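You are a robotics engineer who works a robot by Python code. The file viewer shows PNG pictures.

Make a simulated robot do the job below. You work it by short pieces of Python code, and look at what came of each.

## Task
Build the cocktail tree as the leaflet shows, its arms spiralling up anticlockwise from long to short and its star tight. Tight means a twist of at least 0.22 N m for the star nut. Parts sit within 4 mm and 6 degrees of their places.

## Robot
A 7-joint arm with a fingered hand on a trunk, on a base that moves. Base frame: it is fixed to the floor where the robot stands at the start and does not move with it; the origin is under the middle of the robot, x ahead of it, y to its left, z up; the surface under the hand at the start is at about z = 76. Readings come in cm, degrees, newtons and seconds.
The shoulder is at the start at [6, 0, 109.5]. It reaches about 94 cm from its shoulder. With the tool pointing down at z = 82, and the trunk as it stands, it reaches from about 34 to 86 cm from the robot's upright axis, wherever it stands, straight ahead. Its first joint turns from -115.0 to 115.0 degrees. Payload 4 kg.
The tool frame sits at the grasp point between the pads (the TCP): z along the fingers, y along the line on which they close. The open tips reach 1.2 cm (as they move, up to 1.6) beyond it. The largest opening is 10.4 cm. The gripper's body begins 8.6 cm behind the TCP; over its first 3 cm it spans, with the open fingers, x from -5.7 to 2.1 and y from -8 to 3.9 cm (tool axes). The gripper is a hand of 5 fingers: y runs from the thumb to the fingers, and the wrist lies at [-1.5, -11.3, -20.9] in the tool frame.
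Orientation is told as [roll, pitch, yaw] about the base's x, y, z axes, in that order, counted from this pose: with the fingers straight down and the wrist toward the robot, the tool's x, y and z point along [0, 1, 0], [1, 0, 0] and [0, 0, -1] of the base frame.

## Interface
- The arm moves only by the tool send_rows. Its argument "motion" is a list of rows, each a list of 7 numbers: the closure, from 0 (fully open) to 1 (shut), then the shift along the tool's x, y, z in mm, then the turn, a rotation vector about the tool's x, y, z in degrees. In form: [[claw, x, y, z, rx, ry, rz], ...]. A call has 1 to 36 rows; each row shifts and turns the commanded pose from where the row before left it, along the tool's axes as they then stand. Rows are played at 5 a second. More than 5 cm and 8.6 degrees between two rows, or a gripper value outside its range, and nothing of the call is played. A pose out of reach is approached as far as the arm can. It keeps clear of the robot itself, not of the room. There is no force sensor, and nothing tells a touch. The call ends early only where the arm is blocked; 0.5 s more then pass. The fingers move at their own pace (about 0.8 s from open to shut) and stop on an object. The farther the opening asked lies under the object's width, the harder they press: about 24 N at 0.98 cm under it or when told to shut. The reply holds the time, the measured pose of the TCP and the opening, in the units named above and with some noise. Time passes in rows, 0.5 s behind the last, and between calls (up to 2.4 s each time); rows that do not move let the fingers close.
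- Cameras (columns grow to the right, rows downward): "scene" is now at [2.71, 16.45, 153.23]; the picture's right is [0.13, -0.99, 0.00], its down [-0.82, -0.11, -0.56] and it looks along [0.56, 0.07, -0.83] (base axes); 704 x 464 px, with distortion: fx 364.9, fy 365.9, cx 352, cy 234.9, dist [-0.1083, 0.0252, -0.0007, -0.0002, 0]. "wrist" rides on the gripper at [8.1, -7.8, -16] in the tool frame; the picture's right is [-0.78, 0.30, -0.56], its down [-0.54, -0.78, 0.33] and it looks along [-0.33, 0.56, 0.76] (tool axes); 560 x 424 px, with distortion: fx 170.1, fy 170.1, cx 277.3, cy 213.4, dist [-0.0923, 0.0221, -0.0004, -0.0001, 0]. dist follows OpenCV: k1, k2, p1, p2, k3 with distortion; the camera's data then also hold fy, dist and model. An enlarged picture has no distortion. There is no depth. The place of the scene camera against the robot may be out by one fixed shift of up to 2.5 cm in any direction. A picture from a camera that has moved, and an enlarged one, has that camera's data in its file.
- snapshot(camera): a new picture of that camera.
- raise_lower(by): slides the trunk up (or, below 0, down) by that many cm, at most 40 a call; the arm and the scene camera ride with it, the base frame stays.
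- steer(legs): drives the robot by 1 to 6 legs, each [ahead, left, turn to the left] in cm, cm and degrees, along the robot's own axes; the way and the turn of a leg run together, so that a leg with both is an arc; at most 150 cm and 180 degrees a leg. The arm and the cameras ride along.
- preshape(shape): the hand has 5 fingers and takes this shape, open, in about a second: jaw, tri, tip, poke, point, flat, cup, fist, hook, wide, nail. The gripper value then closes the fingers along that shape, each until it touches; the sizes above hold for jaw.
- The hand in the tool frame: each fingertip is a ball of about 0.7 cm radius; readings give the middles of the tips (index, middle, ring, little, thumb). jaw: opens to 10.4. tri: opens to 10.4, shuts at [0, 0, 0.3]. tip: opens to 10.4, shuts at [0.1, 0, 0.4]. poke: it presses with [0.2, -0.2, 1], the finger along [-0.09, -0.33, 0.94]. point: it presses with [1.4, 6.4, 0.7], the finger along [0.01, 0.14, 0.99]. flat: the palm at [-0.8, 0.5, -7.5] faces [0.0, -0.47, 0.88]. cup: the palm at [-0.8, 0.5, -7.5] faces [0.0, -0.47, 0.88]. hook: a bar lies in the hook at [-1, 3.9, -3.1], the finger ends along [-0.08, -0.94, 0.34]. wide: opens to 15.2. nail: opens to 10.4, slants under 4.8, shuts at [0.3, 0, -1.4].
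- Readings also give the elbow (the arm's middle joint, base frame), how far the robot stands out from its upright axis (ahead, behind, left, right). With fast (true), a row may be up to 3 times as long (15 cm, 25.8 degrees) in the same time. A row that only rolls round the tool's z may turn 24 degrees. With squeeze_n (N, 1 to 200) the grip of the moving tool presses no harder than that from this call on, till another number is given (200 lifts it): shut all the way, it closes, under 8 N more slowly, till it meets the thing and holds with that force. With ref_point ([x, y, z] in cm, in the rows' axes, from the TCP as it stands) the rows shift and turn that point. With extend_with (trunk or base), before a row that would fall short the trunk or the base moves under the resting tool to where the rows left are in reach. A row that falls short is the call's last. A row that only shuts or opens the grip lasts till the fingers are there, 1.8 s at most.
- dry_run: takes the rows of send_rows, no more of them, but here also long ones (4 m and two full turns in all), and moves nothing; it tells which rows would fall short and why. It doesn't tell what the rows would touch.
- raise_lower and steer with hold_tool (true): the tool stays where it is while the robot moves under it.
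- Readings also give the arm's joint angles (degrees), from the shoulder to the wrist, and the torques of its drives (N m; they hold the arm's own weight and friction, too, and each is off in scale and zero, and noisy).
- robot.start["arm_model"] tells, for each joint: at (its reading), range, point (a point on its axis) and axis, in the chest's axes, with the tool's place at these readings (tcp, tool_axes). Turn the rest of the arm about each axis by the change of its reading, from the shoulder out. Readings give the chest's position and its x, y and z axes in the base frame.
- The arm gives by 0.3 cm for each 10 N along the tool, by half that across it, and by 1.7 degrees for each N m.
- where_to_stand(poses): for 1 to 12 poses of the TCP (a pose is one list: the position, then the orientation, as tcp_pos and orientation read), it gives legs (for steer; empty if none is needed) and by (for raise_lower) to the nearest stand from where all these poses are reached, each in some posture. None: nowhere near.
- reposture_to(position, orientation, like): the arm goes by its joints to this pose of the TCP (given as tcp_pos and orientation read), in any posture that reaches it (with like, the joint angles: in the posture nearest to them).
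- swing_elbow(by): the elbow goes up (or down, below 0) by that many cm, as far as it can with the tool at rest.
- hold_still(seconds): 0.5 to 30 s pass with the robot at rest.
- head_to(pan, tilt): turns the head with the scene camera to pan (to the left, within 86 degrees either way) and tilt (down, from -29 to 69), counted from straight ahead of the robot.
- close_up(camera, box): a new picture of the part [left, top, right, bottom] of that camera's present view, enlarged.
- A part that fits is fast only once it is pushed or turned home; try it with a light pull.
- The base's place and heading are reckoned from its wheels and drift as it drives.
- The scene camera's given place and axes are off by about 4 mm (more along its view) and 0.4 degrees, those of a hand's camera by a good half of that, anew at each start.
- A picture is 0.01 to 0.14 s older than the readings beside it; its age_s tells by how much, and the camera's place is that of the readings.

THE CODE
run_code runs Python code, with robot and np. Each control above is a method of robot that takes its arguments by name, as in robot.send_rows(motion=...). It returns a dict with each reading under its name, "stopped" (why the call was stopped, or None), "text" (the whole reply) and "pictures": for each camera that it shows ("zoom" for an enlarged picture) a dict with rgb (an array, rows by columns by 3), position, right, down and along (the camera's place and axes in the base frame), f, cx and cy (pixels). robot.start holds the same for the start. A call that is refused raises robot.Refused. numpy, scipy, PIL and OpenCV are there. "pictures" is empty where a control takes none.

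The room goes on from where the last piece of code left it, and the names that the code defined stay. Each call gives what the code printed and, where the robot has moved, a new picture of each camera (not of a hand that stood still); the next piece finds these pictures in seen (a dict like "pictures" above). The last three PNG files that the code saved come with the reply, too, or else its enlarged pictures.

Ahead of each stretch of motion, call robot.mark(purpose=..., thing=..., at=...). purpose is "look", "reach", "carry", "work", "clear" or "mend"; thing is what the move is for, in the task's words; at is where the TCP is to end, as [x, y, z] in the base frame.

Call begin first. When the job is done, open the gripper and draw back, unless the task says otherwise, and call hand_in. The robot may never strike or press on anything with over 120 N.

Request:
begin()

```text
The code runs in /workdir/runs/start0.
time: 0.0
tcp_pos: [52.28, -7.94, 102.93]
orientation: [-0.1, 0.1, 0.0]
finger_gap: 10.34
shape: jaw
fingertips: [[0.64, 5.81, 0.32], [-1.09, 5.91, 0.43], [-2.76, 5.82, -0.02], [-4.29, 5.76, -1.93], [-0.09, -5.95, 0.17]]
joint angles: [50.7, 15.1, 40.6, 112.4, -3.5, 19.8, -11.4]
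joint torques: [0.92, -14.45, 0.52, -6.4, 0.1, -0.72, 0.12]
elbow: [11.42, -7.04, 143.43]
trunk travel left (down, up): [-67.5, 31.5]
robot x, y, heading: [-0.16, -0.07, 0.3]
stands out: [60.0, 27.6, 27.6, 27.6]
chest position: [0.04, 0.12, 109.44]
chest axes: [[1.0, 0.0, -0.001], [0.0, 1.0, -0.0002], [0.001, 0.0002, 1.0]]
head pan, tilt: [7.6, 55.6]
at 0 s; pictures: scene, wrist
```

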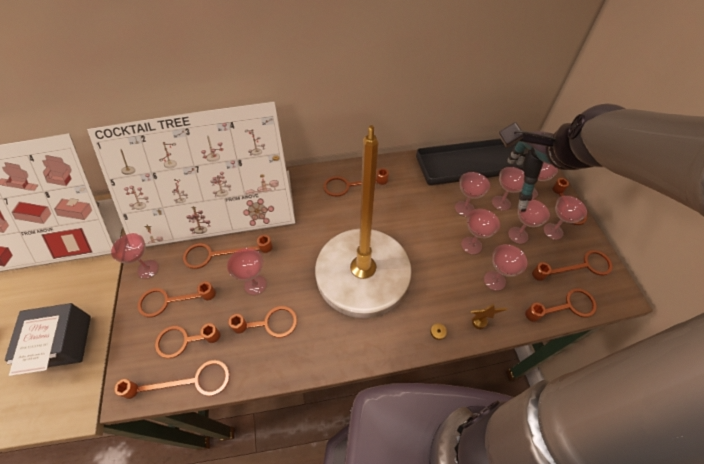

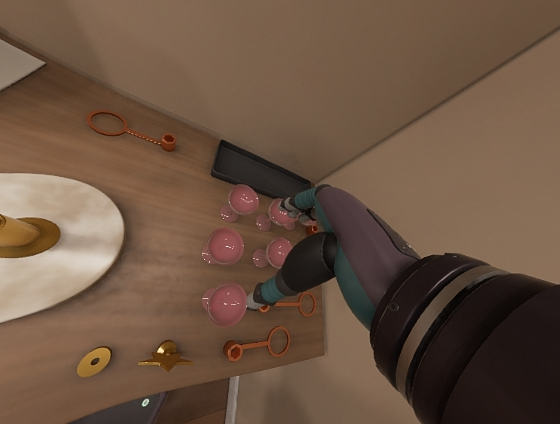

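```python
from PIL import Image
import cv2, json
print(robot.start.keys())
print(robot.start['arm_model'])
def save(p,name):
    Image.fromarray(np.asarray(p['rgb']).astype(np.uint8)).save(name)
r=robot.close_up(camera='scene',box=[80,95,305,255])
print(r.keys()); 
z=r['pictures']['zoom']; print({k:(v if k!='rgb' else v.shape) for k,v in z.items()})
save(z,'leaf.png')
print({k:(v if k!='rgb' else v.shape) for k,v in robot.start['pictures']['scene'].items()})
```

```text
dict_keys(['stopped', 'text', 'time', 'tcp_pos', 'orientation', 'finger_gap', 'shape', 'fingertips', 'joint angles', 'joint torques', 'elbow', 'trunk travel left (down, up)', 'robot x, y, heading', 'stands out', 'chest position', 'chest axes', 'head pan, tilt', 'pictures', 'arm_model'])
{'at': [50.7, 15.13, 40.56, 112.41, -3.54, 19.81, -11.4], 'range': [[-112.0, 112.0], [-18.0, 155.0], [-147.0, 147.0], [2.0, 152.0], [-164.0, 164.0], [-115.0, 115.0], [-172.0, 172.0]], 'point': [[5.9, -0.02, -9.98], [5.89, -0.03, 0.02], [7.61, -2.15, 10.15], [11.64, -7.1, 33.81], [20.96, -7.85, 27.64], [40.76, -9.44, 14.54], [44.98, -9.44, 8.95]], 'axis': [[0.001, 0.0002, -1.0], [0.7739, 0.6333, 0.0009], [0.1643, -0.2022, 0.9655], [0.1902, 0.9669, 0.1701], [0.8321, -0.0668, -0.5505], [0.1576, 0.9803, 0.1193], [0.6026, 0.0002, -0.798]], 'slides': [False, False, False, False, False, False, False], 'tcp': [52.13, -7.93, -6.37], 'tool_axes': [[-0.0002, 1.0, 0.0001], [1.0, 0.0002, 0.001], [0.001, 0.0001, -1.0]]}
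dict_keys(['stopped', 'text', '2.69 times; it has an f, cx and cy of its own', 'pictures'])
{'position': array([  2.71,  16.45, 153.23]), 'right': array([ 1.318e-01, -9.913e-01,  1.000e-04]), 'down': array([-0.8189, -0.109 , -0.5634]), 'along': array([ 0.5585,  0.0742, -0.8262]), 'f': 981.5, 'cx': 808.6, 'cy': 402.9, 'age_s': 0.088, 'rgb': (461, 704, 3)}
{'position': array([  2.71,  16.45, 153.23]), 'right': array([ 1.318e-01, -9.913e-01,  1.000e-04]), 'down': array([-0.8189, -0.109 , -0.5634]), 'along': array([ 0.5585,  0.0742, -0.8262]), 'f': 364.9, 'cx': 352.0, 'cy': 234.9, 'fy': 365.9, 'dist': array([-0.1083,  0.0252, -0.0007, -0.0002,  0.    ]), 'model': 'radial', 'age_s': 0.088, 'rgb': (464, 704, 3)}
at 0 s; pictures: leaf.png
```

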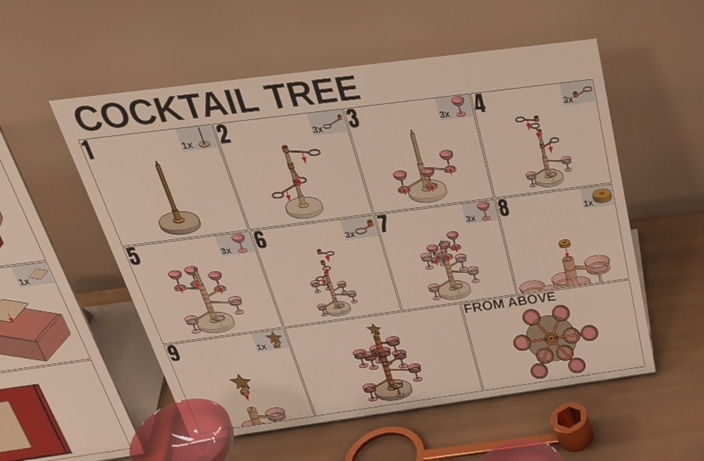

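```python
def zoom(box,name=None,cam='scene'):
    r=robot.close_up(camera=cam,box=list(box))
    z=r['pictures']['zoom']
    if name: save(z,name)
    return z
zoom([92,125,192,190],'l1.png')
zoom([180,110,290,182],'l2.png')
zoom([195,175,305,240],'l3.png')
```

```text
at 0 s; pictures: l1.png, l2.png, l3.png
```

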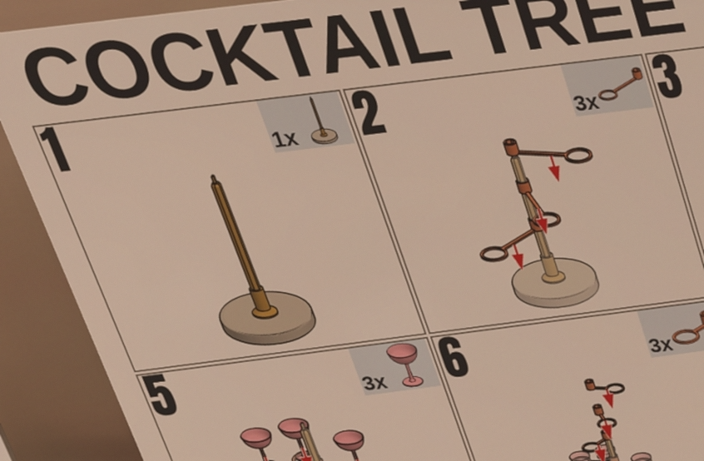

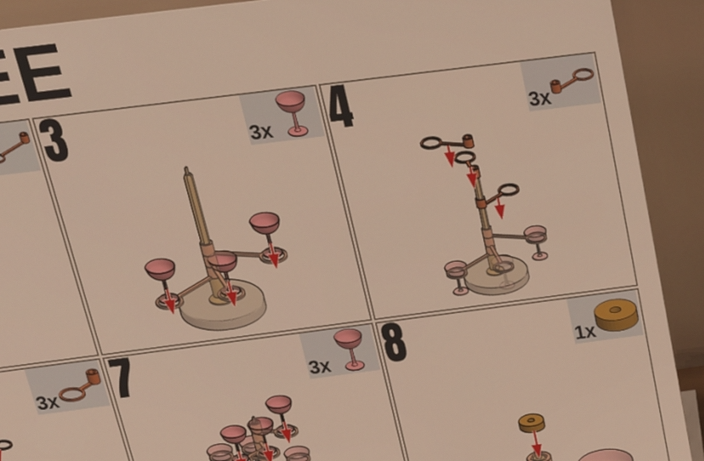

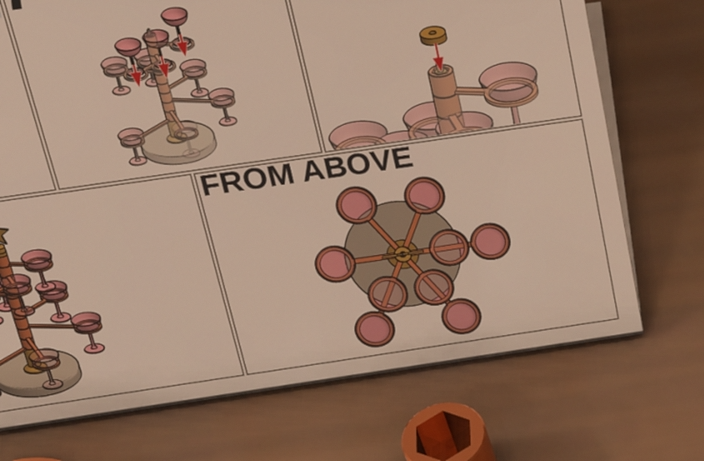

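```python
zoom([105,170,205,235],'l1.png')
zoom([112,198,232,250],'l2.png')
zoom([220,188,300,235],'l3.png')
```

```text
at 0 s; pictures: l1.png, l2.png, l3.png
```

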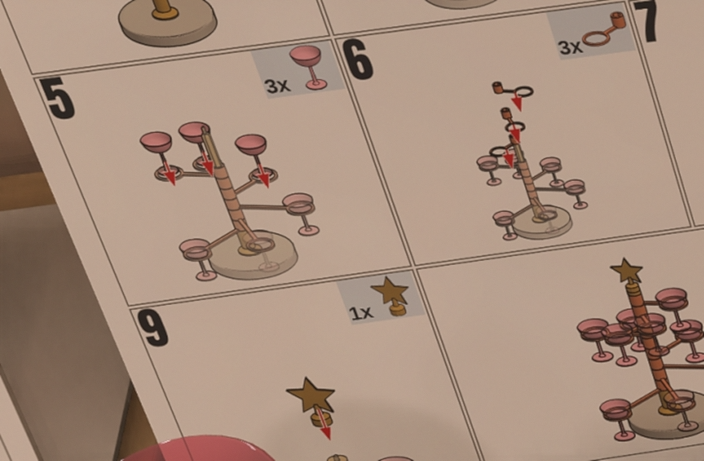

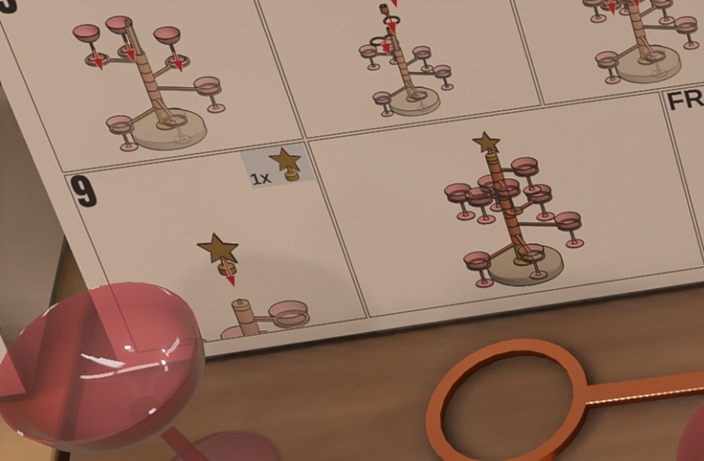

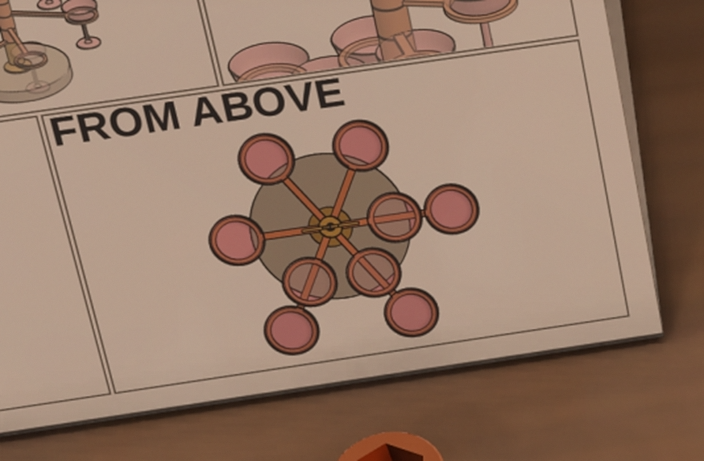

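```python
zoom([100,220,320,410],'l1.png')
zoom([420,140,640,350],'l2.png')
zoom([290,110,450,330],'l3.png')
```

```text
at 0 s; pictures: l1.png, l2.png, l3.png
```

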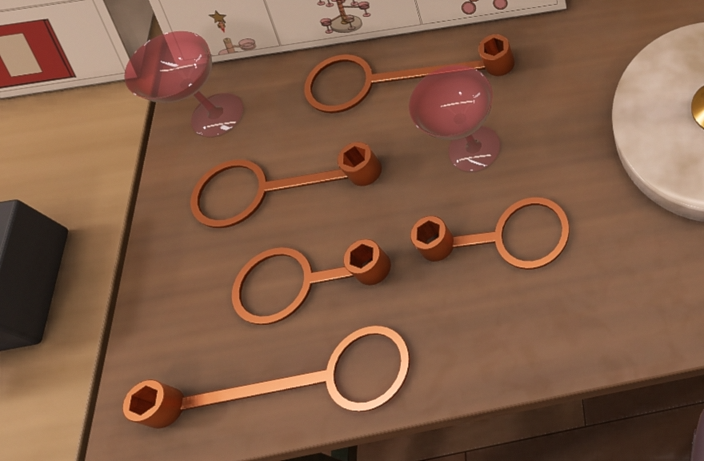

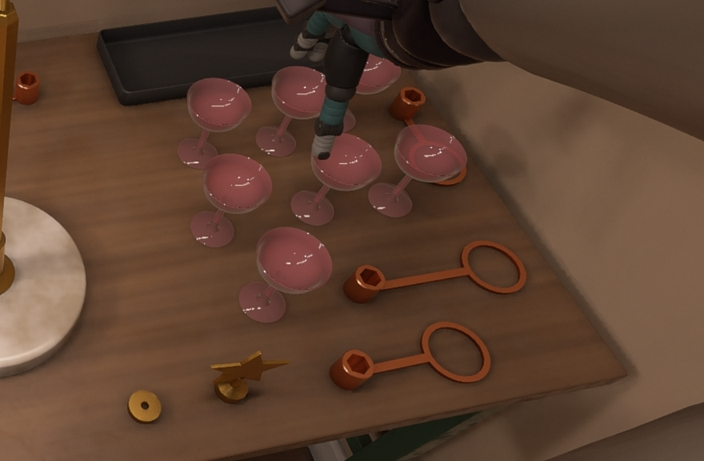

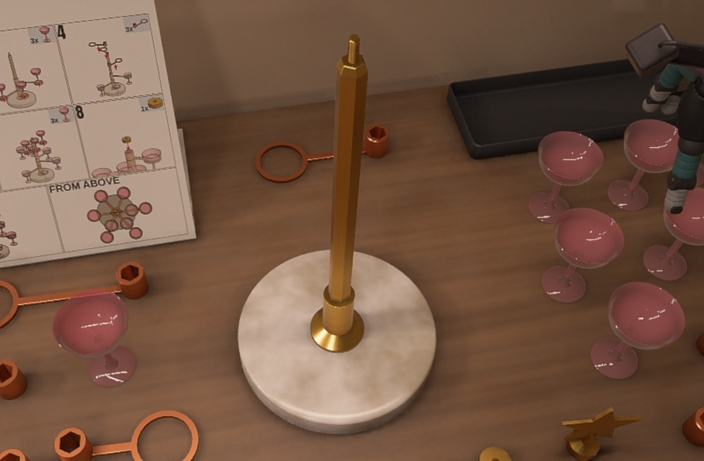

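```python
def cam_ray(p,u,v):
    if 'dist' in p and p.get('dist') is not None:
        K=np.array([[p['f'],0,p['cx']],[0,p.get('fy',p['f']),p['cy']],[0,0,1.]])
        xy=cv2.undistortPointsIter(np.array([[[u,v]]],float),K,np.array(p['dist'],float),None,None,(3,50,1e-9))[0,0]
    else:
        xy=np.array([(u-p['cx'])/p['f'],(v-p['cy'])/p.get('fy',p['f'])])
    d=xy[0]*np.array(p['right'])+xy[1]*np.array(p['down'])+np.array(p['along'])
    return np.array(p['position'],float),d/np.linalg.norm(d)
def onz(p,u,v,z):
    o,d=cam_ray(p,u,v); return o+d*(z-o[2])/d[2]
def proj(p,P):
    P=np.atleast_2d(np.array(P,float))-np.array(p['position'])
    c=np.stack([P@np.array(p['right']),P@np.array(p['down']),P@np.array(p['along'])],1)
    x=c[:,0]/c[:,2];y=c[:,1]/c[:,2]
    if p.get('dist') is not None:
        k1,k2,p1,p2,k3=p['dist'];r2=x*x+y*y;s=1+k1*r2+k2*r2**2+k3*r2**3
        x,y=x*s+2*p1*x*y+p2*(r2+2*x*x),y*s+p1*(r2+2*y*y)+2*p2*x*y
    return np.stack([x*p['f']+p['cx'],y*p.get('fy',p['f'])+p['cy']],1).squeeze()
def tri(obs):
    A=np.zeros((3,3));b=np.zeros(3);rs=[]
    for p,u,v in obs:
        o,d=cam_ray(p,u,v);M=np.eye(3)-np.outer(d,d);A+=M;b+=M@o;rs.append((o,M))
    X=np.linalg.solve(A,b)
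    return X,[np.linalg.norm(M@(X-o)) for o,M in rs]
S0=robot.start['pictures']['scene'];W0=robot.start['pictures']['wrist']
Zs={}
Zs['top']=zoom([340,118,400,170],'l1.png')
Zs['foot']=zoom([320,225,410,295],'l2.png')
Zs['star']=zoom([420,290,520,350],'l3.png')
for k in Zs: print(k,{a:(b if a!='rgb' else b.shape) for a,b in Zs[k].items()})
print({a:(b if a!='rgb' else b.shape) for a,b in W0.items()})
```

```text
top {'position': array([  2.71,  16.45, 153.23]), 'right': array([ 1.318e-01, -9.913e-01,  1.000e-04]), 'down': array([-0.8189, -0.109 , -0.5634]), 'along': array([ 0.5585,  0.0742, -0.8262]), 'f': 3169.4, 'cx': 193.5, 'cy': 1024.7, 'age_s': 0.088, 'rgb': (461, 704, 3)}
foot {'position': array([  2.71,  16.45, 153.23]), 'right': array([ 1.318e-01, -9.913e-01,  1.000e-04]), 'down': array([-0.8189, -0.109 , -0.5634]), 'along': array([ 0.5585,  0.0742, -0.8262]), 'f': 2395.8, 'cx': 265.7, 'cy': 64.6, 'age_s': 0.088, 'rgb': (461, 704, 3)}
star {'position': array([  2.71,  16.45, 153.23]), 'right': array([ 1.318e-01, -9.913e-01,  1.000e-04]), 'down': array([-0.8189, -0.109 , -0.5634]), 'along': array([ 0.5585,  0.0742, -0.8262]), 'f': 2435.9, 'cx': -456.9, 'cy': -351.4, 'age_s': 0.088, 'rgb': (461, 704, 3)}
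{'position': array([ 44.68,   0.24, 119.  ]), 'right': array([ 0.2957, -0.7758,  0.5574]), 'down': array([-0.7779, -0.5342, -0.3308]), 'along': array([ 0.5544, -0.3358, -0.7615]), 'f': 170.1, 'cx': 277.3, 'cy': 213.4, 'fy': 170.1, 'dist': array([-0.0923,  0.0221, -0.0004, -0.0001,  0.    ]), 'model': 'radial', 'age_s': 0.098, 'rgb': (424, 560, 3)}
at 0 s; pictures: l1.png, l2.png, l3.png
```

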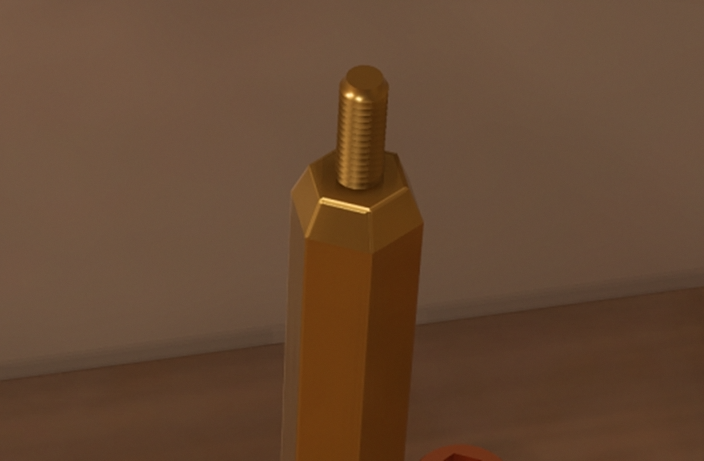

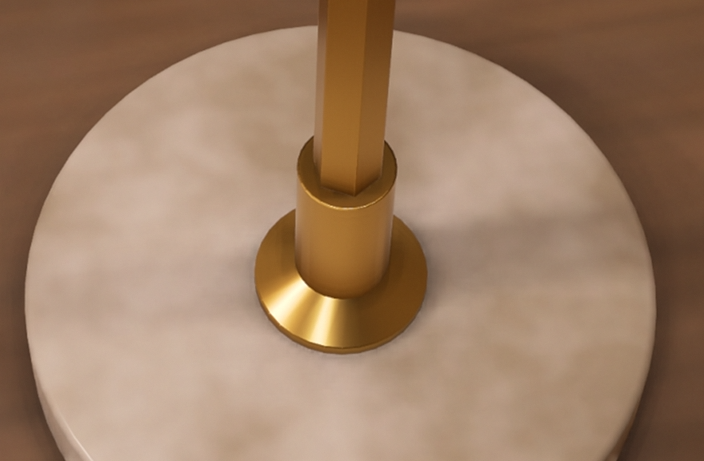

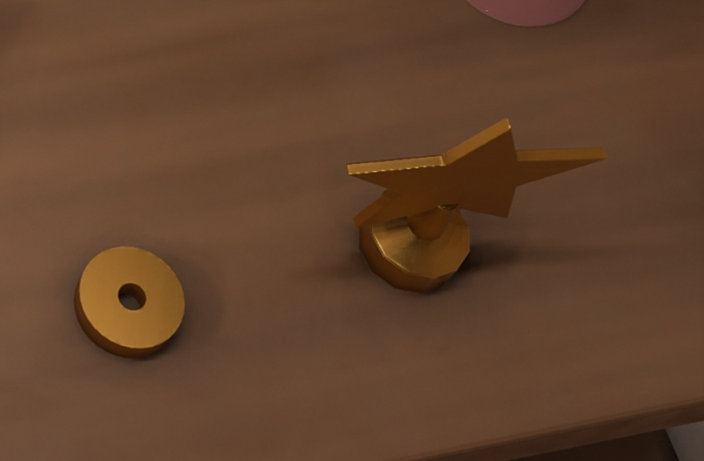

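```python
Zw={}
Zw['star']=zoom([60,310,210,410],'l1.png','wrist')
Zw['far']=zoom([70,90,240,200],'l2.png','wrist')
Zw['gl']=zoom([170,170,350,380],'l3.png','wrist')
```

```text
at 0 s; pictures: l1.png, l2.png, l3.png
```

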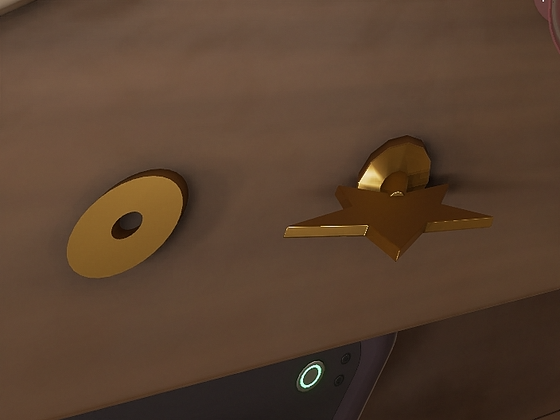

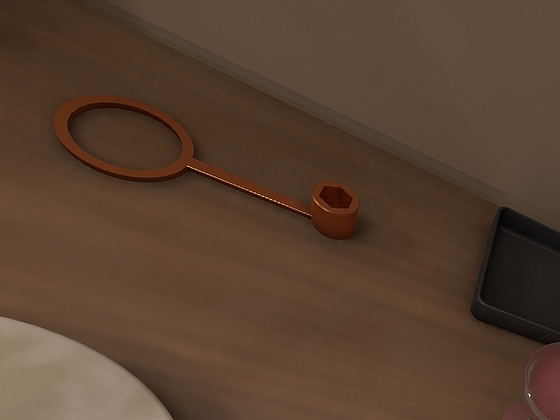

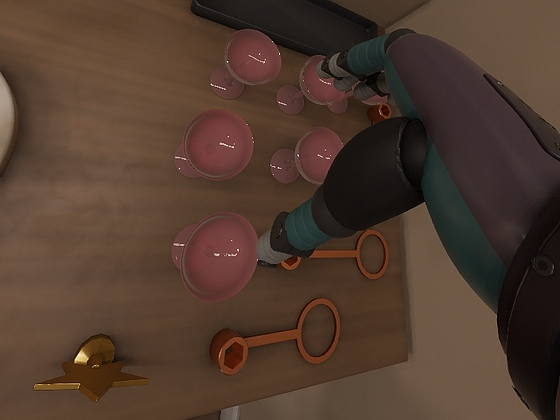

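```python
Zs['far']=zoom([315,155,400,205],'l1.png')
Zs['r']=zoom([515,240,625,330],'l2.png')
Zw['r']=zoom([215,280,330,370],'l3.png','wrist')
```

```text
at 0 s; pictures: l1.png, l2.png, l3.png
```

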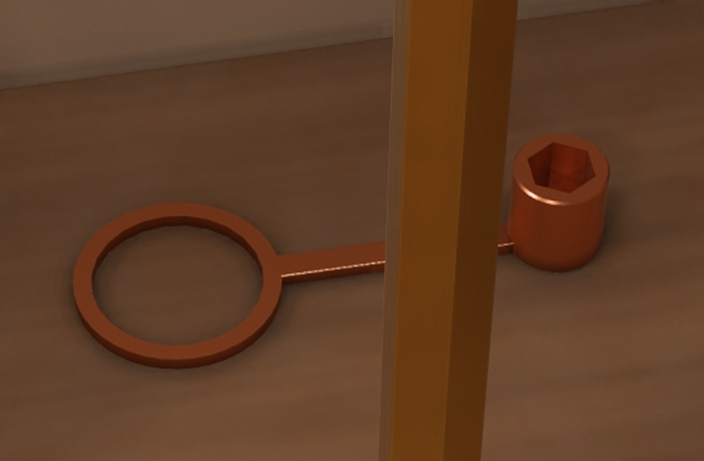

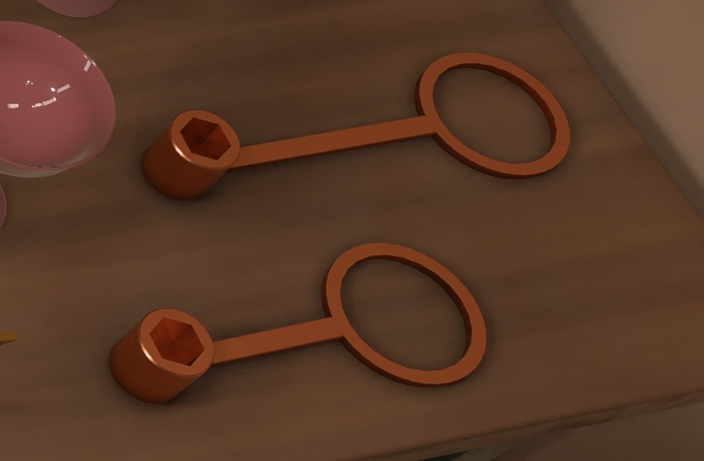

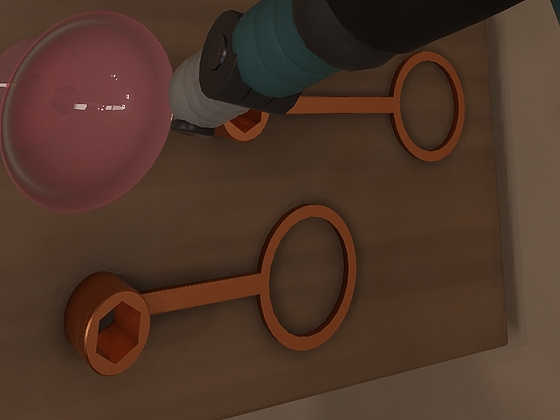

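```python
from scipy.optimize import least_squares
from scipy.spatial.transform import Rotation as Rot
pairs={'cap':((Zs['star'],132,296),(Zw['star'],126,225)),
'farcol':((Zs['far'],561,167),(Zw['far'],335.5,197)),
'farring':((Zs['far'],178,280),(Zw['far'],124,135.5)),
'rcol':((Zs['r'],177,341),(Zw['r'],117,333)),
'rring':((Zs['r'],406,311),(Zw['r'],308,277)),
'rring2':((Zs['r'],494,113),(Zw['r'],430,106)),
'startop':((Zs['star'],508,121),(Zw['star'],397,258)),
'starL':((Zs['star'],348,169),(Zw['star'],285,233)),
'starR':((Zs['star'],606,154),(Zw['star'],492,220)),
}
for k,v in pairs.items(): print(k,*[np.round(a,2) for a in tri(v)])
R0=np.array([[0,1,0],[1,0,0],[0,0,-1.]]).T
def Rof(o): return Rot.from_euler('xyz',o,degrees=True).as_matrix()@R0
st=robot.start
tips=np.array(st['tcp_pos'])+np.array(st['fingertips'])@Rof(st['orientation']).T
print(tips)
Zs['hand']=zoom([490,115,580,220])
im=Zs['hand']['rgb'].copy()
for q in proj(Zs['hand'],tips): cv2.circle(im,(int(q[0]),int(q[1])),3,(0,255,0),-1)
Image.fromarray(im).save('l1.png')
Zw['hand']=zoom([230,170,350,330],None,'wrist')
im=Zw['hand']['rgb'].copy()
for q in proj(Zw['hand'],tips): cv2.circle(im,(int(q[0]),int(q[1])),3,(0,255,0),-1)
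Image.fromarray(im).save('l2.png')
```

```text
cap [31.64  1.65 77.68] [0.26 0.26]
farcol [72.76 17.22 80.96] [0.27 0.27]
farring [69.01 29.5  77.77] [0.27 0.27]
rcol [ 38.   -19.73  79.97] [0.43 0.43]
rring [ 42.24 -31.97  77.02] [0.48 0.48]
rring2 [ 53.99 -39.15  76.73] [0.42 0.42]
startop [34.88 -7.38 86.67] [0.33 0.33]
starL [34.1  -3.55 83.77] [0.3 0.3]
starR [ 35.68 -11.3   83.51] [0.39 0.39]
[[ 58.0894307   -7.30055948 102.59874361]
 [ 58.18924383  -9.03074883 102.49158882]
 [ 58.10003445 -10.69996089 102.94465923]
 [ 58.04337277 -12.22662498 104.85742848]
 [ 46.32971263  -8.03029657 102.7705423 ]]
at 0 s; pictures: l1.png, l2.png
```

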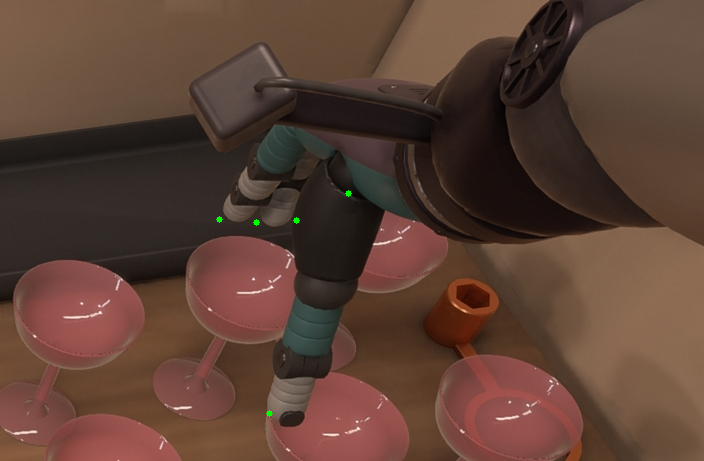

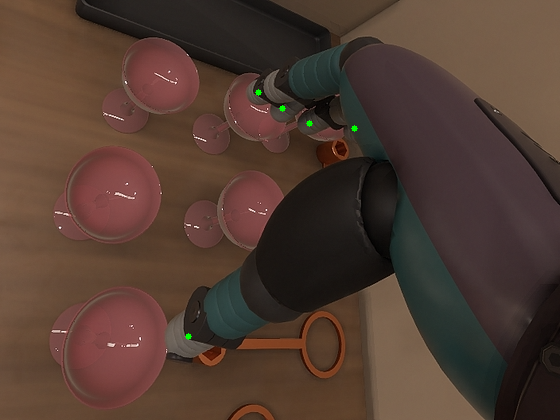

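```python
def corr(p,shift,rv):
    q=dict(p); Rm=Rot.from_rotvec(np.radians(rv)).as_matrix()
    q['position']=np.array(p['position'])+shift
    for k in('right','down','along'): q[k]=Rm@np.array(p[k])
    return q
names=list(pairs)
tipobs=[(0,238,208),(1,275,211),(4,287,410)]
def res(x):
    r=[]
    ss,sr,ws,wr=x[0:3],x[3:6],x[6:9],x[9:12]
    P=x[13:].reshape(-1,3)
    for i,k in enumerate(names):
        (a,u,v),(b,u2,v2)=pairs[k]
        r+=list((proj(corr(a,ss,sr),P[i])-[u,v])/2.0)
        r+=list((proj(corr(b,ws,wr),P[i])-[u2,v2])/1.5)
        if 'ring' in k: r.append((P[i,2]-x[12])/0.03)
    r.append((P[names.index('farcol'),2]-P[names.index('rcol'),2])/0.03)
    r.append((P[names.index('starL'),2]-P[names.index('starR'),2])/0.05)
    for i,u,v in tipobs: r+=list((proj(corr(Zs['hand'],ss,sr),tips[i])-[u,v])/5)
    r+=list(ss/1.5)+list(sr/0.3)+list(ws/0.2)+list(wr/0.2)+[(x[12]-76.4)/0.5]
    return np.array(r)
x0=np.r_[np.zeros(12),76.4,np.concatenate([tri(pairs[k])[0] for k in names])]
s=least_squares(res,x0); x=s.x
print(np.round(x[:13],2),s.cost)
print(np.round(np.sqrt(np.diag(np.linalg.inv(s.jac.T@s.jac)))[:13],2))
for k,P in zip(names,x[13:].reshape(-1,3)): print(k,np.round(P,2))
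SS,SR=x[0:3].copy(),x[3:6].copy()
C=lambda p:corr(p,SS,SR)
for n,(u,v) in dict(FL=(99,424),FR=(654,311),BL=(126,205),stand=(363,268),lf1=(295,224),lf2=(125,249),tray1=(428,184),tray2=(417,150)).items(): print(n,np.round(onz(C(S0),u,v,76),1))
```

```text
[ 1.500e-01  5.700e-01 -7.200e-01 -7.000e-02  1.100e-01  2.000e-02
  8.000e-02 -4.000e-02  6.000e-02  1.000e-02 -8.000e-02  2.000e-02
  7.656e+01] 2.875278225123355
[0.53 0.35 0.51 0.2  0.24 0.18 0.17 0.14 0.17 0.16 0.17 0.17 0.44]
cap [31.6   1.88 76.87]
farcol [73.89 17.81 79.31]
farring [69.65 30.18 76.56]
rcol [ 38.06 -19.66  79.31]
rring [ 42.31 -31.84  76.56]
rring2 [ 53.98 -38.78  76.56]
startop [34.87 -7.23 85.98]
starL [34.08 -3.38 82.93]
starR [ 35.7  -11.17  82.91]
FL [ 2.8 67.6 76. ]
FR [ 42.2 -50.3  76. ]
BL [55.9 87.9 76. ]
stand [45.3 19.9 76. ]
lf1 [55.8 38.9 76. ]
lf2 [42.2 81.  76. ]
tray1 [74.4  4.8 76. ]
tray2 [87.8  8.3 76. ]
at 0 s; pictures: none, as the robot has not moved
```

```python
Zs['a1']=zoom([108,350,238,410],'l1.png')
Zs['a2']=zoom([148,298,304,366],'l2.png')
Zs['a3']=zoom([130,228,280,325],'l3.png')
```

```text
at 0 s; pictures: l1.png, l2.png, l3.png
```

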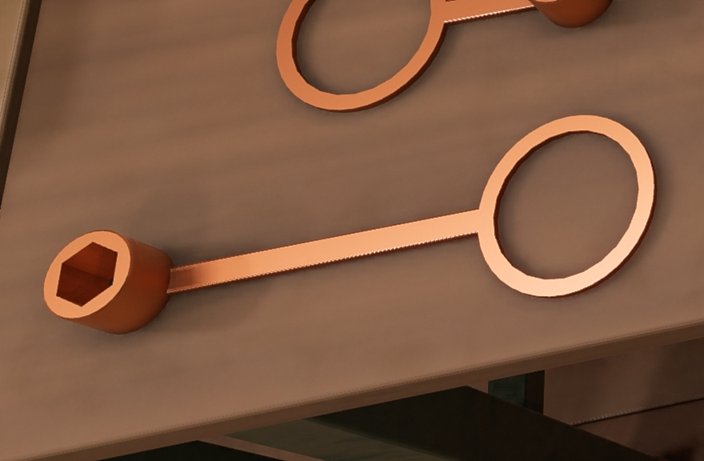

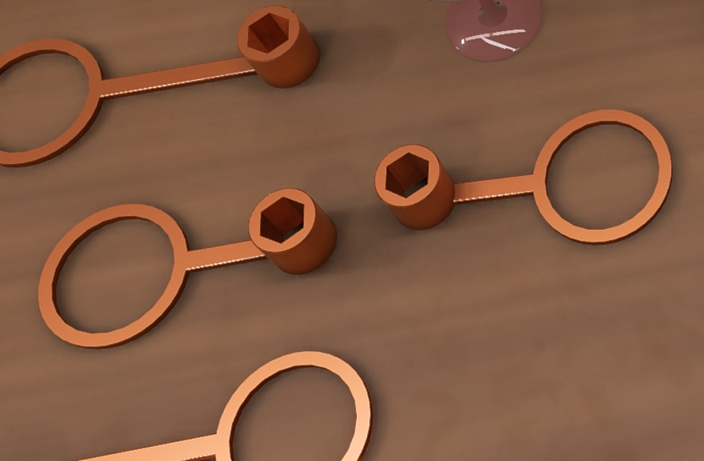

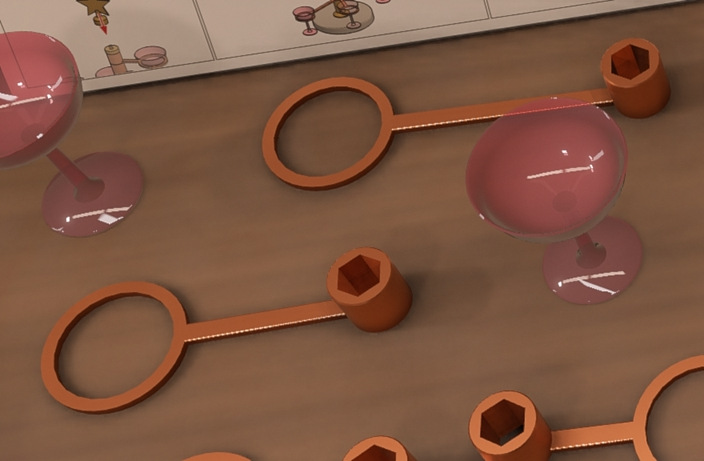

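```python
np.set_printoptions(precision=2,suppress=True,linewidth=160)
ZT=76.1
p=C(Zs['a1'])
for zc in (79.1,79.3,79.5):
    hexv=np.array([onz(p,u,v,zc) for u,v in [(93,241),(117,252),(112,285),(81,307),(57,296),(62,263)]])
    c=hexv.mean(0); rc=onz(p,567,204,ZT+.4)
    print(zc,c,rc,np.linalg.norm((rc-c)[:2]),np.degrees(np.arctan2(*(rc-c)[1::-1])))
print(np.linalg.norm(hexv-c,axis=1),np.degrees(np.arctan2((hexv-c)[:,1],(hexv-c)[:,0])))
b=np.array([onz(p,u,v,ZT+.4) for u,v in [(171,270),(168,292),(478,210),(478,233)]]);print(b, np.degrees(np.arctan2(*((b[2]+b[3]-b[0]-b[1]))[1::-1])))
ro=np.array([onz(p,u,v,ZT+.4) for u,v in [(585,115),(654,185),(550,296),(479,222)]]);print(np.linalg.norm(ro-rc,axis=1))
ri=np.array([onz(p,u,v,ZT+.4) for u,v in [(585,130),(639,188),(550,279),(496,222)]]);print(np.linalg.norm(ri-rc,axis=1))
co=np.array([onz(p,u,v,79.3) for u,v in [(103,230),(130,260),(72,319),(44,290)]]);print(np.linalg.norm(co-c,axis=1))
A={}
for n,k,cu,ru in [('L1','a1',(87,274),(567,204)),('L2','a3',(630,62),(328,132)),('M1','a3',(359,274),(113,345)),('S1','a2',(282,219),(112,275)),('S2','a2',(407,175),(602,175)),('M2','far',(561,167),(178,280)),('M3','r',(177,341),(406,311)),('L3','r',(205,139),(494,113))]:
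    p=C(Zs[k]); c=onz(p,*cu,79.3); r=onz(p,*ru,ZT+.4); A[n]=(c,r)
    print(n,c,r,np.linalg.norm((r-c)[:2]).round(2),np.degrees(np.arctan2(*(r-c)[1::-1])).round(1))
p=C(Zs['hand']); c=onz(p,471,296,79.3); r=onz(p,523,432,76.5); print('S3',c,r,np.linalg.norm((r-c)[:2]),np.degrees(np.arctan2(*(r-c)[1::-1])))
```

```text
79.1 [10.04 63.92 79.1 ] [15.38 47.48 76.5 ] 17.28889922764348 -71.9813733423221
79.3 [10.02 63.79 79.3 ] [15.38 47.48 76.5 ] 17.173540994153285 -71.78749693275091
79.5 [10.   63.66 79.5 ] [15.38 47.48 76.5 ] 17.058382055547643 -71.59100057859342
[1.2  1.17 1.17 1.19 1.16 1.18] [  17.86  -40.11 -102.2  -162.24  140.33   78.35]
[[10.87 62.32 76.5 ]
 [10.08 62.05 76.5 ]
 [14.68 50.99 76.5 ]
 [13.83 50.66 76.5 ]] -71.5884417540453
[3.55 3.49 3.47 3.49]
[2.94 2.89 2.85 2.82]
[1.64 1.47 1.58 1.66]
L1 [10.01 63.79 79.3 ] [15.38 47.48 76.5 ] 17.17 -71.8
L2 [47.77 44.51 79.3 ] [42.79 60.81 76.5 ] 17.05 107.0
M1 [33.58 54.57 79.3 ] [29.3  66.92 76.5 ] 13.08 109.1
S1 [24.12 50.32 79.3 ] [21.12 58.86 76.5 ] 9.05 109.3
S2 [27.06 45.03 79.3 ] [29.3  36.25 76.5 ] 9.06 -75.7
M2 [73.9  17.83 79.3 ] [69.71 30.2  76.5 ] 13.06 108.7
M3 [ 38.08 -19.68  79.3 ] [ 42.37 -31.92  76.5 ] 12.96 -70.7
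L3 [ 48.77 -22.66  79.3 ] [ 53.97 -38.78  76.5 ] 16.93 -72.1
S3 [ 77.7 -32.8  79.3] [ 69.01 -35.63  76.5 ] 9.14458981178478 -161.99306159574428
at 0 s; pictures: none, as the robot has not moved
```

```python
Zs['base']=zoom([300,220,430,325],'l1.png')
Zw['base']=zoom([0,160,140,330],'l2.png','wrist')
Zs['gl1']=zoom([475,235,545,300],'l3.png')
```

```text
at 0 s; pictures: l1.png, l2.png, l3.png
```

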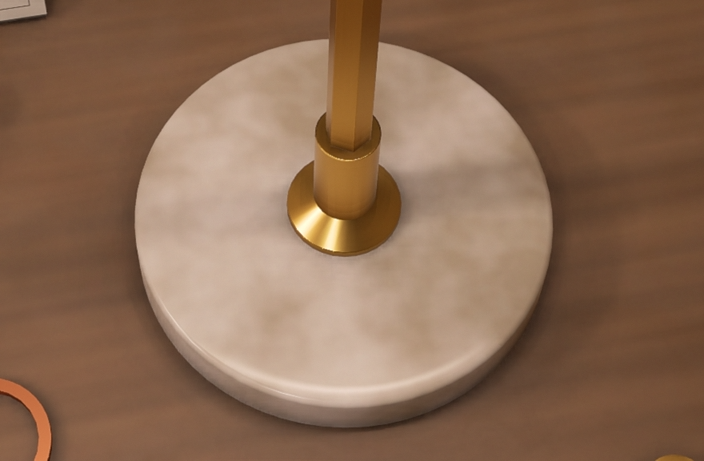

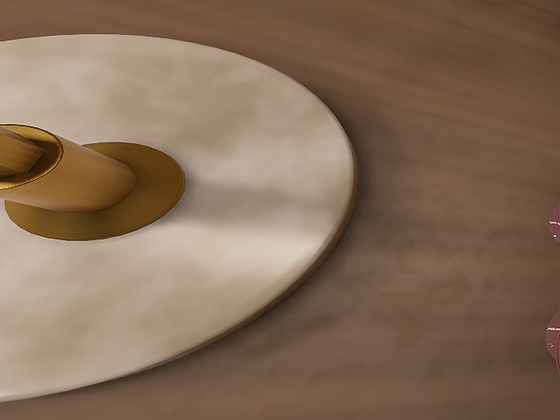

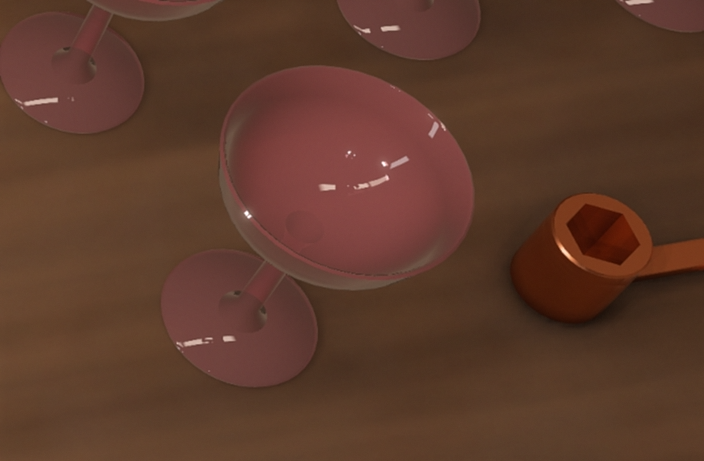

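```python
def circ_res(p,uv,c,r):
    P=np.array([onz(p,u,v,c[2]) for u,v in uv]); return np.linalg.norm(P[:,:2]-c[:2],axis=1)-r
def fitc(p,uv,z):
    P=np.array([onz(p,u,v,z) for u,v in uv])[:,:2]
    s=least_squares(lambda x:np.linalg.norm(P-x[:2],axis=1)-x[2],np.r_[P.mean(0),3]); return s.x,np.abs(s.fun).max().round(2)
pb=C(Zs['base']); pf=C(Zs['foot'])
flS=[(255,272),(427,272),(340,353),(280,335),(402,335),(290,213),(400,220)]
flW=[(185,183),(150,145),(110,142),(5,205),(30,233),(75,240),(150,221)]
def f(x): return np.r_[circ_res(pf,flS,x[:3],x[3]),circ_res(Zw['base'],flW,x[:3],x[3])]
s=least_squares(f,[44,20,79,2.7]);print('flange',s.x,s.fun)
topS=[(135,215),(552,220),(345,39),(200,85),(490,88),(345,392),(200,345),(490,345)]
for z in (78.5,79,79.5): print(z,fitc(pb,topS,z))
print('bottom',fitc(pb,[(345,428),(200,370),(490,370),(270,414),(420,414)],ZT))
def zat(p,u,v,xy):
    o,d=cam_ray(p,u,v); t=((xy-o[:2])@d[:2])/(d[:2]@d[:2]); P=o+t*d; return P
xy=s.x[:2]
print('sleeve top',zat(pf,348,168,xy)); pt=C(Zs['top'])
print('stud top',zat(pt,365,76,xy),'stud base',zat(pt,360,175,xy),'hex shoulder',zat(pt,357,207,xy))
zs=zat(pt,357,207,xy)[2]
hv=np.array([onz(pt,u,v,zs) for u,v in [(291,194),(305,237),(372,251),(423,222)]]); c=zat(pt,357,207,xy)
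print(np.linalg.norm(hv-c,axis=1),np.degrees(np.arctan2((hv-c)[:,1],(hv-c)[:,0])))
pg=C(Zs['gl1'])
ft,_=fitc(pg,[(162,305),(240,386),(317,330),(215,249),(185,360),(295,372)],ZT+.2);print('foot',ft,_)
for z in (84,85,86): print(z,fitc(pg,[(222,148),(315,66),(473,195),(370,277),(430,112),(262,232),(450,250)],z))
```

```text
flange [43.67 19.75 79.33  3.05] [-0.07 -0.02 -0.02  0.1   0.07  0.01  0.05  0.    0.04 -0.05  0.    0.01 -0.05 -0.08]
78.5 (array([44.22, 19.8 , 10.91]), np.float64(0.25))
79 (array([43.95, 19.78, 10.84]), np.float64(0.25))
79.5 (array([43.67, 19.76, 10.77]), np.float64(0.25))
bottom (array([43.17, 19.69, 10.51]), np.float64(0.02))
sleeve top [43.67 19.7  86.44]
stud top [ 43.67  19.67 119.28] stud base [ 43.68  19.66 117.27] hex shoulder [ 43.67  19.68 116.59]
[1.14 1.14 1.08 1.14] [  81.43  137.16 -160.89 -100.93]
foot [ 45.74 -11.48   2.59] 0.08
84 (array([ 47.19, -12.47,   3.86]), np.float64(0.04))
85 (array([ 46.54, -12.04,   3.81]), np.float64(0.04))
86 (array([ 45.9 , -11.61,   3.75]), np.float64(0.04))
at 0 s; pictures: none, as the robot has not moved
```

```python
Zs['gR']=zoom([445,155,600,260],'l1.png')
Zs['gL']=zoom([100,225,280,305],'l2.png')
# leaflet top corners, assuming side edges lie in planes normal to its bottom edge
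b1=onz(C(S0),295,224,ZT); b2=onz(C(S0),125,249,ZT); e=(b2-b1)/np.linalg.norm(b2-b1)
o,d=cam_ray(C(S0),274,102); t=((b1-o)@e)/(d@e); print('leaf',b1,b2,o+t*d)
for uv in [(325,161),(417,150),(606,225),(640,285)]: print(uv,onz(C(S0),*uv,ZT))
```

```text
leaf [55.7  38.87 76.1 ] [42.2  80.95 76.1 ] [ 67.42  42.63 104.38]
(325, 161) [79.27 35.15 76.1 ]
(417, 150) [87.72  8.33 76.1 ]
(606, 225) [ 66.66 -44.34  76.1 ]
(640, 285) [ 48.91 -48.65  76.1 ]
at 0 s; pictures: l1.png, l2.png
```

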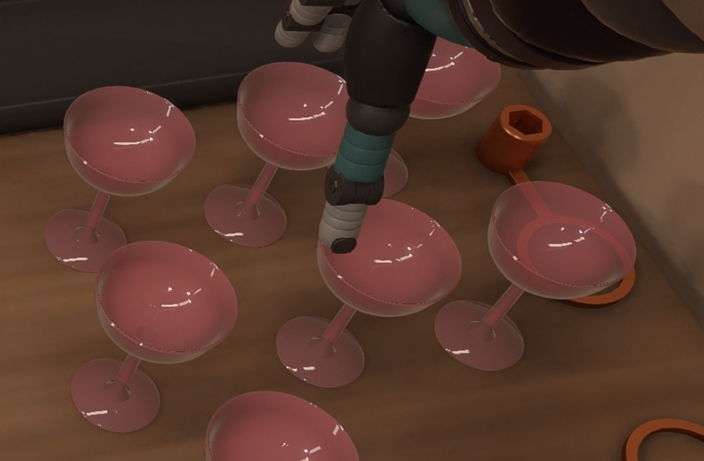

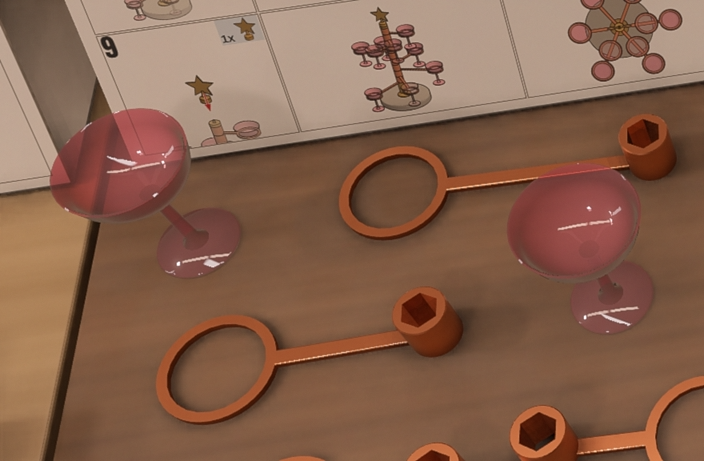

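```python
G={}
for n,k,uv in [('G1','gl1',(240,317)),('G2','gR',(115,395)),('G3','gR',(85,239)),('G4','gR',(320,351)),('G5','gR',(245,215)),('G6','gR',(479,335)),('G7','gR',(370,167)),('G8','gL',(611,298)),('G9','gL',(199,243))]:
    G[n]=onz(C(Zs[k]),*uv,ZT+.2); print(n,G[n])
AM=robot.start['arm_model']
q_at=np.array(AM['at']);JP=np.array(AM['point']);JA=np.array(AM['axis']);JA/=np.linalg.norm(JA,axis=1)[:,None]
RNG=np.array(AM['range']); T0p=np.array(AM['tcp']); T0R=np.array(AM['tool_axes']).T
def rodr(a,t):
    K=np.array([[0,-a[2],a[1]],[a[2],0,-a[0]],[-a[1],a[0],0]]);return np.eye(3)+np.sin(t)*K+(1-np.cos(t))*K@K
def fk(q,full=False):
    R=np.eye(3);t=np.zeros(3);pts=[];ax=[]
    for i in range(7):
        pts.append(R@JP[i]+t);ax.append(R@JA[i])
        Ri=rodr(JA[i],np.radians(q[i]-q_at[i])); t=R@(JP[i]-Ri@JP[i])+t; R=R@Ri
    p=R@T0p+t;Rt=R@T0R
    return (p,Rt,np.array(pts),np.array(ax)) if full else (p,Rt)
def ik(p,R,q0,it=60,pref=None):
    q=np.array(q0,float)
    for k in range(it):
        pp,RR,pts,ax=fk(q,True)
        e=np.r_[p-pp,20*Rot.from_matrix(R@RR.T).as_rotvec()]
        J=np.vstack([np.cross(ax,pp-pts).T,20*ax.T])
        Jp=J.T@np.linalg.inv(J@J.T+0.5*np.eye(6))
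        dq=Jp@e
        mid=RNG.mean(1);half=(RNG[:,1]-RNG[:,0])/2
        g=-0.3*((q-mid)/half)**5
        if k<it-10: dq+=(np.eye(7)-Jp@J)@g
        n=np.abs(dq).max()
        if n>0.3:dq*=0.3/n
        q=np.clip(q+np.degrees(dq),RNG[:,0],RNG[:,1])
    pp,RR=fk(q);err=np.linalg.norm(p-pp)+20*np.linalg.norm(Rot.from_matrix(R@RR.T).as_rotvec())
    return q,err
def Rz(a): return Rot.from_euler('z',a,degrees=True).as_matrix()
def test(p,o,base=(0,0,0),cz=109.44,q0=None):
    Rb=Rz(base[2]); pc=Rb.T@(np.array(p,float)-[base[0],base[1],cz]); Rc=Rb.T@Rof(o)
    if q0 is None:
        q0=q_at.copy(); q0[0]=np.clip(q0[0]-np.degrees(np.arctan2(pc[1],pc[0]-6))-10,-110,110)
    q,e=ik(pc,Rc,q0); pts=fk(q,True)[2]
    return q,e,np.minimum(q-RNG[:,0],RNG[:,1]-q).min(),Rb@pts[3]+[base[0],base[1],cz]
for nm,p,o in [('L2',(47.8,44.5,78.4),(30,0,-35)),('top',(43.6,19.7,123),(30,0,27)),('low',(43.6,19.7,88.7),(30,0,27)),('L1',(10,63.8,78.4),(30,0,40)),('top',(43.6,19.7,123),(30,0,-19)),('low',(43.6,19.7,92),(30,0,-19)),('L3',(48.8,-22.7,78.4),(30,0,-30)),('r1',(26.9,22.9,88),(0,0,30)),('r2',(32.4,6.9,91),(0,0,0)),('r2h',(32.4,6.9,102),(0,0,0)),('S3',(77.7,-32.8,78.4),(30,0,-40)),('M2',(73.9,17.8,78.4),(30,0,0)),('star',(43.6,19.7,124),(0,0,20))]:
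    for b in [(0,0,0),(-8,0,0)]:
        q,e,m,el=test(p,o,b); print(nm,b,q.round(0),round(e,2),round(m),el.round(0))
```

```text
G1 [ 45.75 -11.56  76.3 ]
G2 [54.97 -6.38 76.3 ]
G3 [66.68 -5.11 76.3 ]
G4 [ 59.83 -18.85  76.3 ]
G5 [ 70.05 -15.41  76.3 ]
G6 [ 62.33 -28.61  76.3 ]
G7 [ 75.31 -23.99  76.3 ]
G8 [37.19 44.29 76.3 ]
G9 [37.47 72.02 76.3 ]
L2 (0, 0, 0) [-95.  82. -57.  87.  38.  16.  94.] 0.0 17 [  3.  35. 114.]
L2 (-8, 0, 0) [-83.  85. -58.  76.  42.  19.  86.] 0.0 29 [  2.  35. 113.]
top (0, 0, 0) [ 35.  -3.  40.  99.  45.  61. -26.] 0.0 15 [  4.   1. 144.]
top (-8, 0, 0) [ 42.  18.  61.  85.  21.  54. -11.] 0.0 36 [  6.  -7. 143.]
low (0, 0, 0) [ 40.  53.  57. 123.   9.  -1. -33.] 0.0 29 [ 27. -18. 130.]
low (-8, 0, 0) [ 34.  56.  52. 108.   6.   8. -29.] 0.0 44 [ 22. -16. 129.]
L1 (0, 0, 0) [-73.  63.  18.  90.  42. -26.  -1.] 0.0 39 [ 15.  30. 125.]
L1 (-8, 0, 0) [-70.  63.   9.  87.  22. -17.  17.] 0.0 42 [  8.  29. 126.]
top (0, 0, 0) [-13. -15.  12. 109.  -8.  40.  59.] 0.0 3 [ -3.  -2. 143.]
top (-8, 0, 0) [17. -3. 37. 99. -5. 37. 53.] 0.0 15 [ -4.   0. 144.]
low (0, 0, 0) [-24.  22.   4. 136.  25. -26.  29.] 0.0 16 [ 18.   5. 142.]
low (-8, 0, 0) [-21.  29.   0. 123.  16. -18.  33.] 0.0 29 [ 14.   6. 140.]
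L3 (0, 0, 0) [ 82.  69.  45. 109. -20.  -8.  -9.] 0.0 30 [ 10. -32. 122.]
L3 (-8, 0, 0) [ 70.  70.  43.  97. -14.  -5.  -7.] 0.0 42 [  9. -31. 121.]
r1 (0, 0, 0) [-62.  18.  -9. 147.  31. -22.  -9.] 0.0 5 [ 11.  10. 143.]
r1 (-8, 0, 0) [-50.  23. -12. 137.   5. -16.   5.] 0.0 15 [  7.  10. 142.]
r2 (0, 0, 0) [-12.   5.   8. 152.  44. -18. -27.] 1.5 0 [  9.   1. 144.]
r2 (-8, 0, 0) [-44.  17. -33. 140.   1. -10.  14.] 0.0 12 [  5.   7. 143.]
r2h (0, 0, 0) [ -9. -18.   8. 145. -19.  23.  33.] 4.2 0 [ -5.  -2. 143.]
r2h (-8, 0, 0) [ 13.  -7.  24. 134. -16.  17.  26.] 0.0 11 [ -6.   1. 144.]
S3 (0, 0, 0) [42. 87. 34. 35. -8. 21.  6.] 0.0 33 [ 32. -23. 111.]
S3 (-8, 0, 0) [ 26. 105.  34.   2.  -6.  46.   6.] 18.52 0 [ 28. -15. 101.]
M2 (0, 0, 0) [ 12.  76.  34.  66. -10.   5.   6.] 0.0 64 [ 39.  -7. 118.]
M2 (-8, 0, 0) [ 6. 87. 36. 37. -9. 22.  2.] 0.0 35 [ 33.  -4. 111.]
star (0, 0, 0) [ 1. -7. 25. 95. -0. 54.  5.] 0.0 11 [  2.   0. 144.]
star (-8, 0, 0) [ 20.   8.  48.  83. -11.  55.   9.] 0.0 26 [  2.  -2. 144.]
at 0 s; pictures: none, as the robot has not moved
```

```python
PX=np.array([43.6,19.7])
AZ=[169,229,289,349,49,109,169,229,289];LEN=[17]*3+[13]*3+[9]*3
def ringc(k): return np.r_[PX+LEN[k]*np.array([np.cos(np.radians(AZ[k])),np.sin(np.radians(AZ[k]))]),86.4+3.3*k+.4]
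items=[('L2',(47.8,44.5,78.4),30),('L1',(10,63.8,78.4),30),('L3',(48.8,-22.7,78.4),30),('S3',(77.7,-32.8,78.4),30),('M2',(73.9,17.8,78.4),30),('top',(43.6,19.7,123),30),('low',(43.6,19.7,88.7),30),('r1',ringc(0)+[0,0,1.3],0),('r2',ringc(1)+[0,0,1.3],0),('r2h',ringc(1)+[0,0,11],0),('r7h',ringc(6)+[0,0,11],0),('r8h',ringc(7)+[0,0,11],0),('G7',(75.3,-24,85.5),0),('G9',(37.5,72,85.5),0),('star',(43.6,19.7,124),0),('starp',(34.9,-7.2,82),0)]
yaws=list(range(-120,151,30));print('      ',yaws)
for cz in (109.44,118,126):
    print(cz)
    for nm,p,t in items:
        row=[]
        for y in yaws:
            q,e,m,el=test(p,(t,0,y),(0,0,0),cz); row.append('%3d'%m if e<0.1 else '  -')
        print('%6s'%nm,' '.join(row))
```

```text
[-120, -90, -60, -30, 0, 30, 60, 90, 120, 150]
109.44
    L2   -  24  15  19  56  62  70  43   -   -
    L1   -   -   -   0   -  40  47  65  43   -
    L3  44  33  33  29  34  43  32  14   8  14
    S3   -  40  44  19   -   -   -   -   -   -
    M2   -  42  58  72  64  39   -   -   -   -
   top   7  17  12   4   5  16  40  19   -   -
   low  19  10  10  17  18  30  46  54  32  17
    r1  20  22  27  21  11   5   6  14  25  35
    r2  33  24  14   4   -   1   9  20  29  36
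   r2h  23  24  14   4   -   0  15  24  33  31
   r7h   -   6  17  12   4   0   4  13  35  19
   r8h   -   5  14   5   -   -   5  36  23   7
    G7   -  16  44  53  47  26   -   -   -   -
    G9   -   -   -   -   -  18  30  15   -   -
  star   -   2  15  20  12  11  16  38  20   0
 starp  30  20  10   4   6  14  24  34  40  35
118
    L2   -  16  16  19  63  69  61  32   -   -
    L1   -   -   -   -   -  41  48  62  32   -
    L3  51  41  41  33  33  44  33  14   9  16
    S3   -  28  33   -   -   -   -   -   -   -
    M2   -  30  52  64  56  26   -   -   -   -
   top  17  15  17   7   8  23  46  29   7   -
   low  20  12  30  21  22  33  50  59  37  23
    r1  22  20  18   9  14   8   9  17  27  37
    r2  33  25  15   5   0   2  10  20  30  37
   r2h  33  25  14   5   -   1  10  20  29  36
   r7h   9  19  27  17   8   4   8  37  47  30
   r8h  10  18  18   7   0   1   8  36  35  18
    G7   -   -  40  49  43  19   -   -   -   -
    G9   -   -   -   -   -   6  24   -   -   -
  star   -  13  26  22  14  12  20  41  31  12
 starp  35  25  16  12  13  20  29  38  43  40
126
    L2   -   -  20  52  67  62  48   0   -   -
    L1   -   -   -   -  33  41  48  49   -   -
    L3  61  51  51  35  33  46  24   -   -  15
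    S3   -   -   5   -   -   -   -   -   -   -
    M2   -   -  40  53  43   -   -   -   -   -
   top  19  15  19  15  16  35  51  38  16   0
   low  21  14  37  28  30  40  56  62  40  26
    r1  24  21  16   6  21  15  17  23  33  42
    r2  37  29  20  11   7   9  16  25  34  41
   r2h  33  25  14   5   -   1  10  20  29  36
   r7h  20  32  34  25  17  13  22  30  41  39
   r8h  22  31  24  14   7   7  25  35  45  28
    G7   -   -  31  41  35   -   -   -   -   -
    G9   -   -   -   -   -   -   -   -   -   -
  star  10  24  35  26  19  18  33  48  42  22
 starp  43  34  26  22  23  29  37  40  45  44
at 0 s; pictures: none, as the robot has not moved
```

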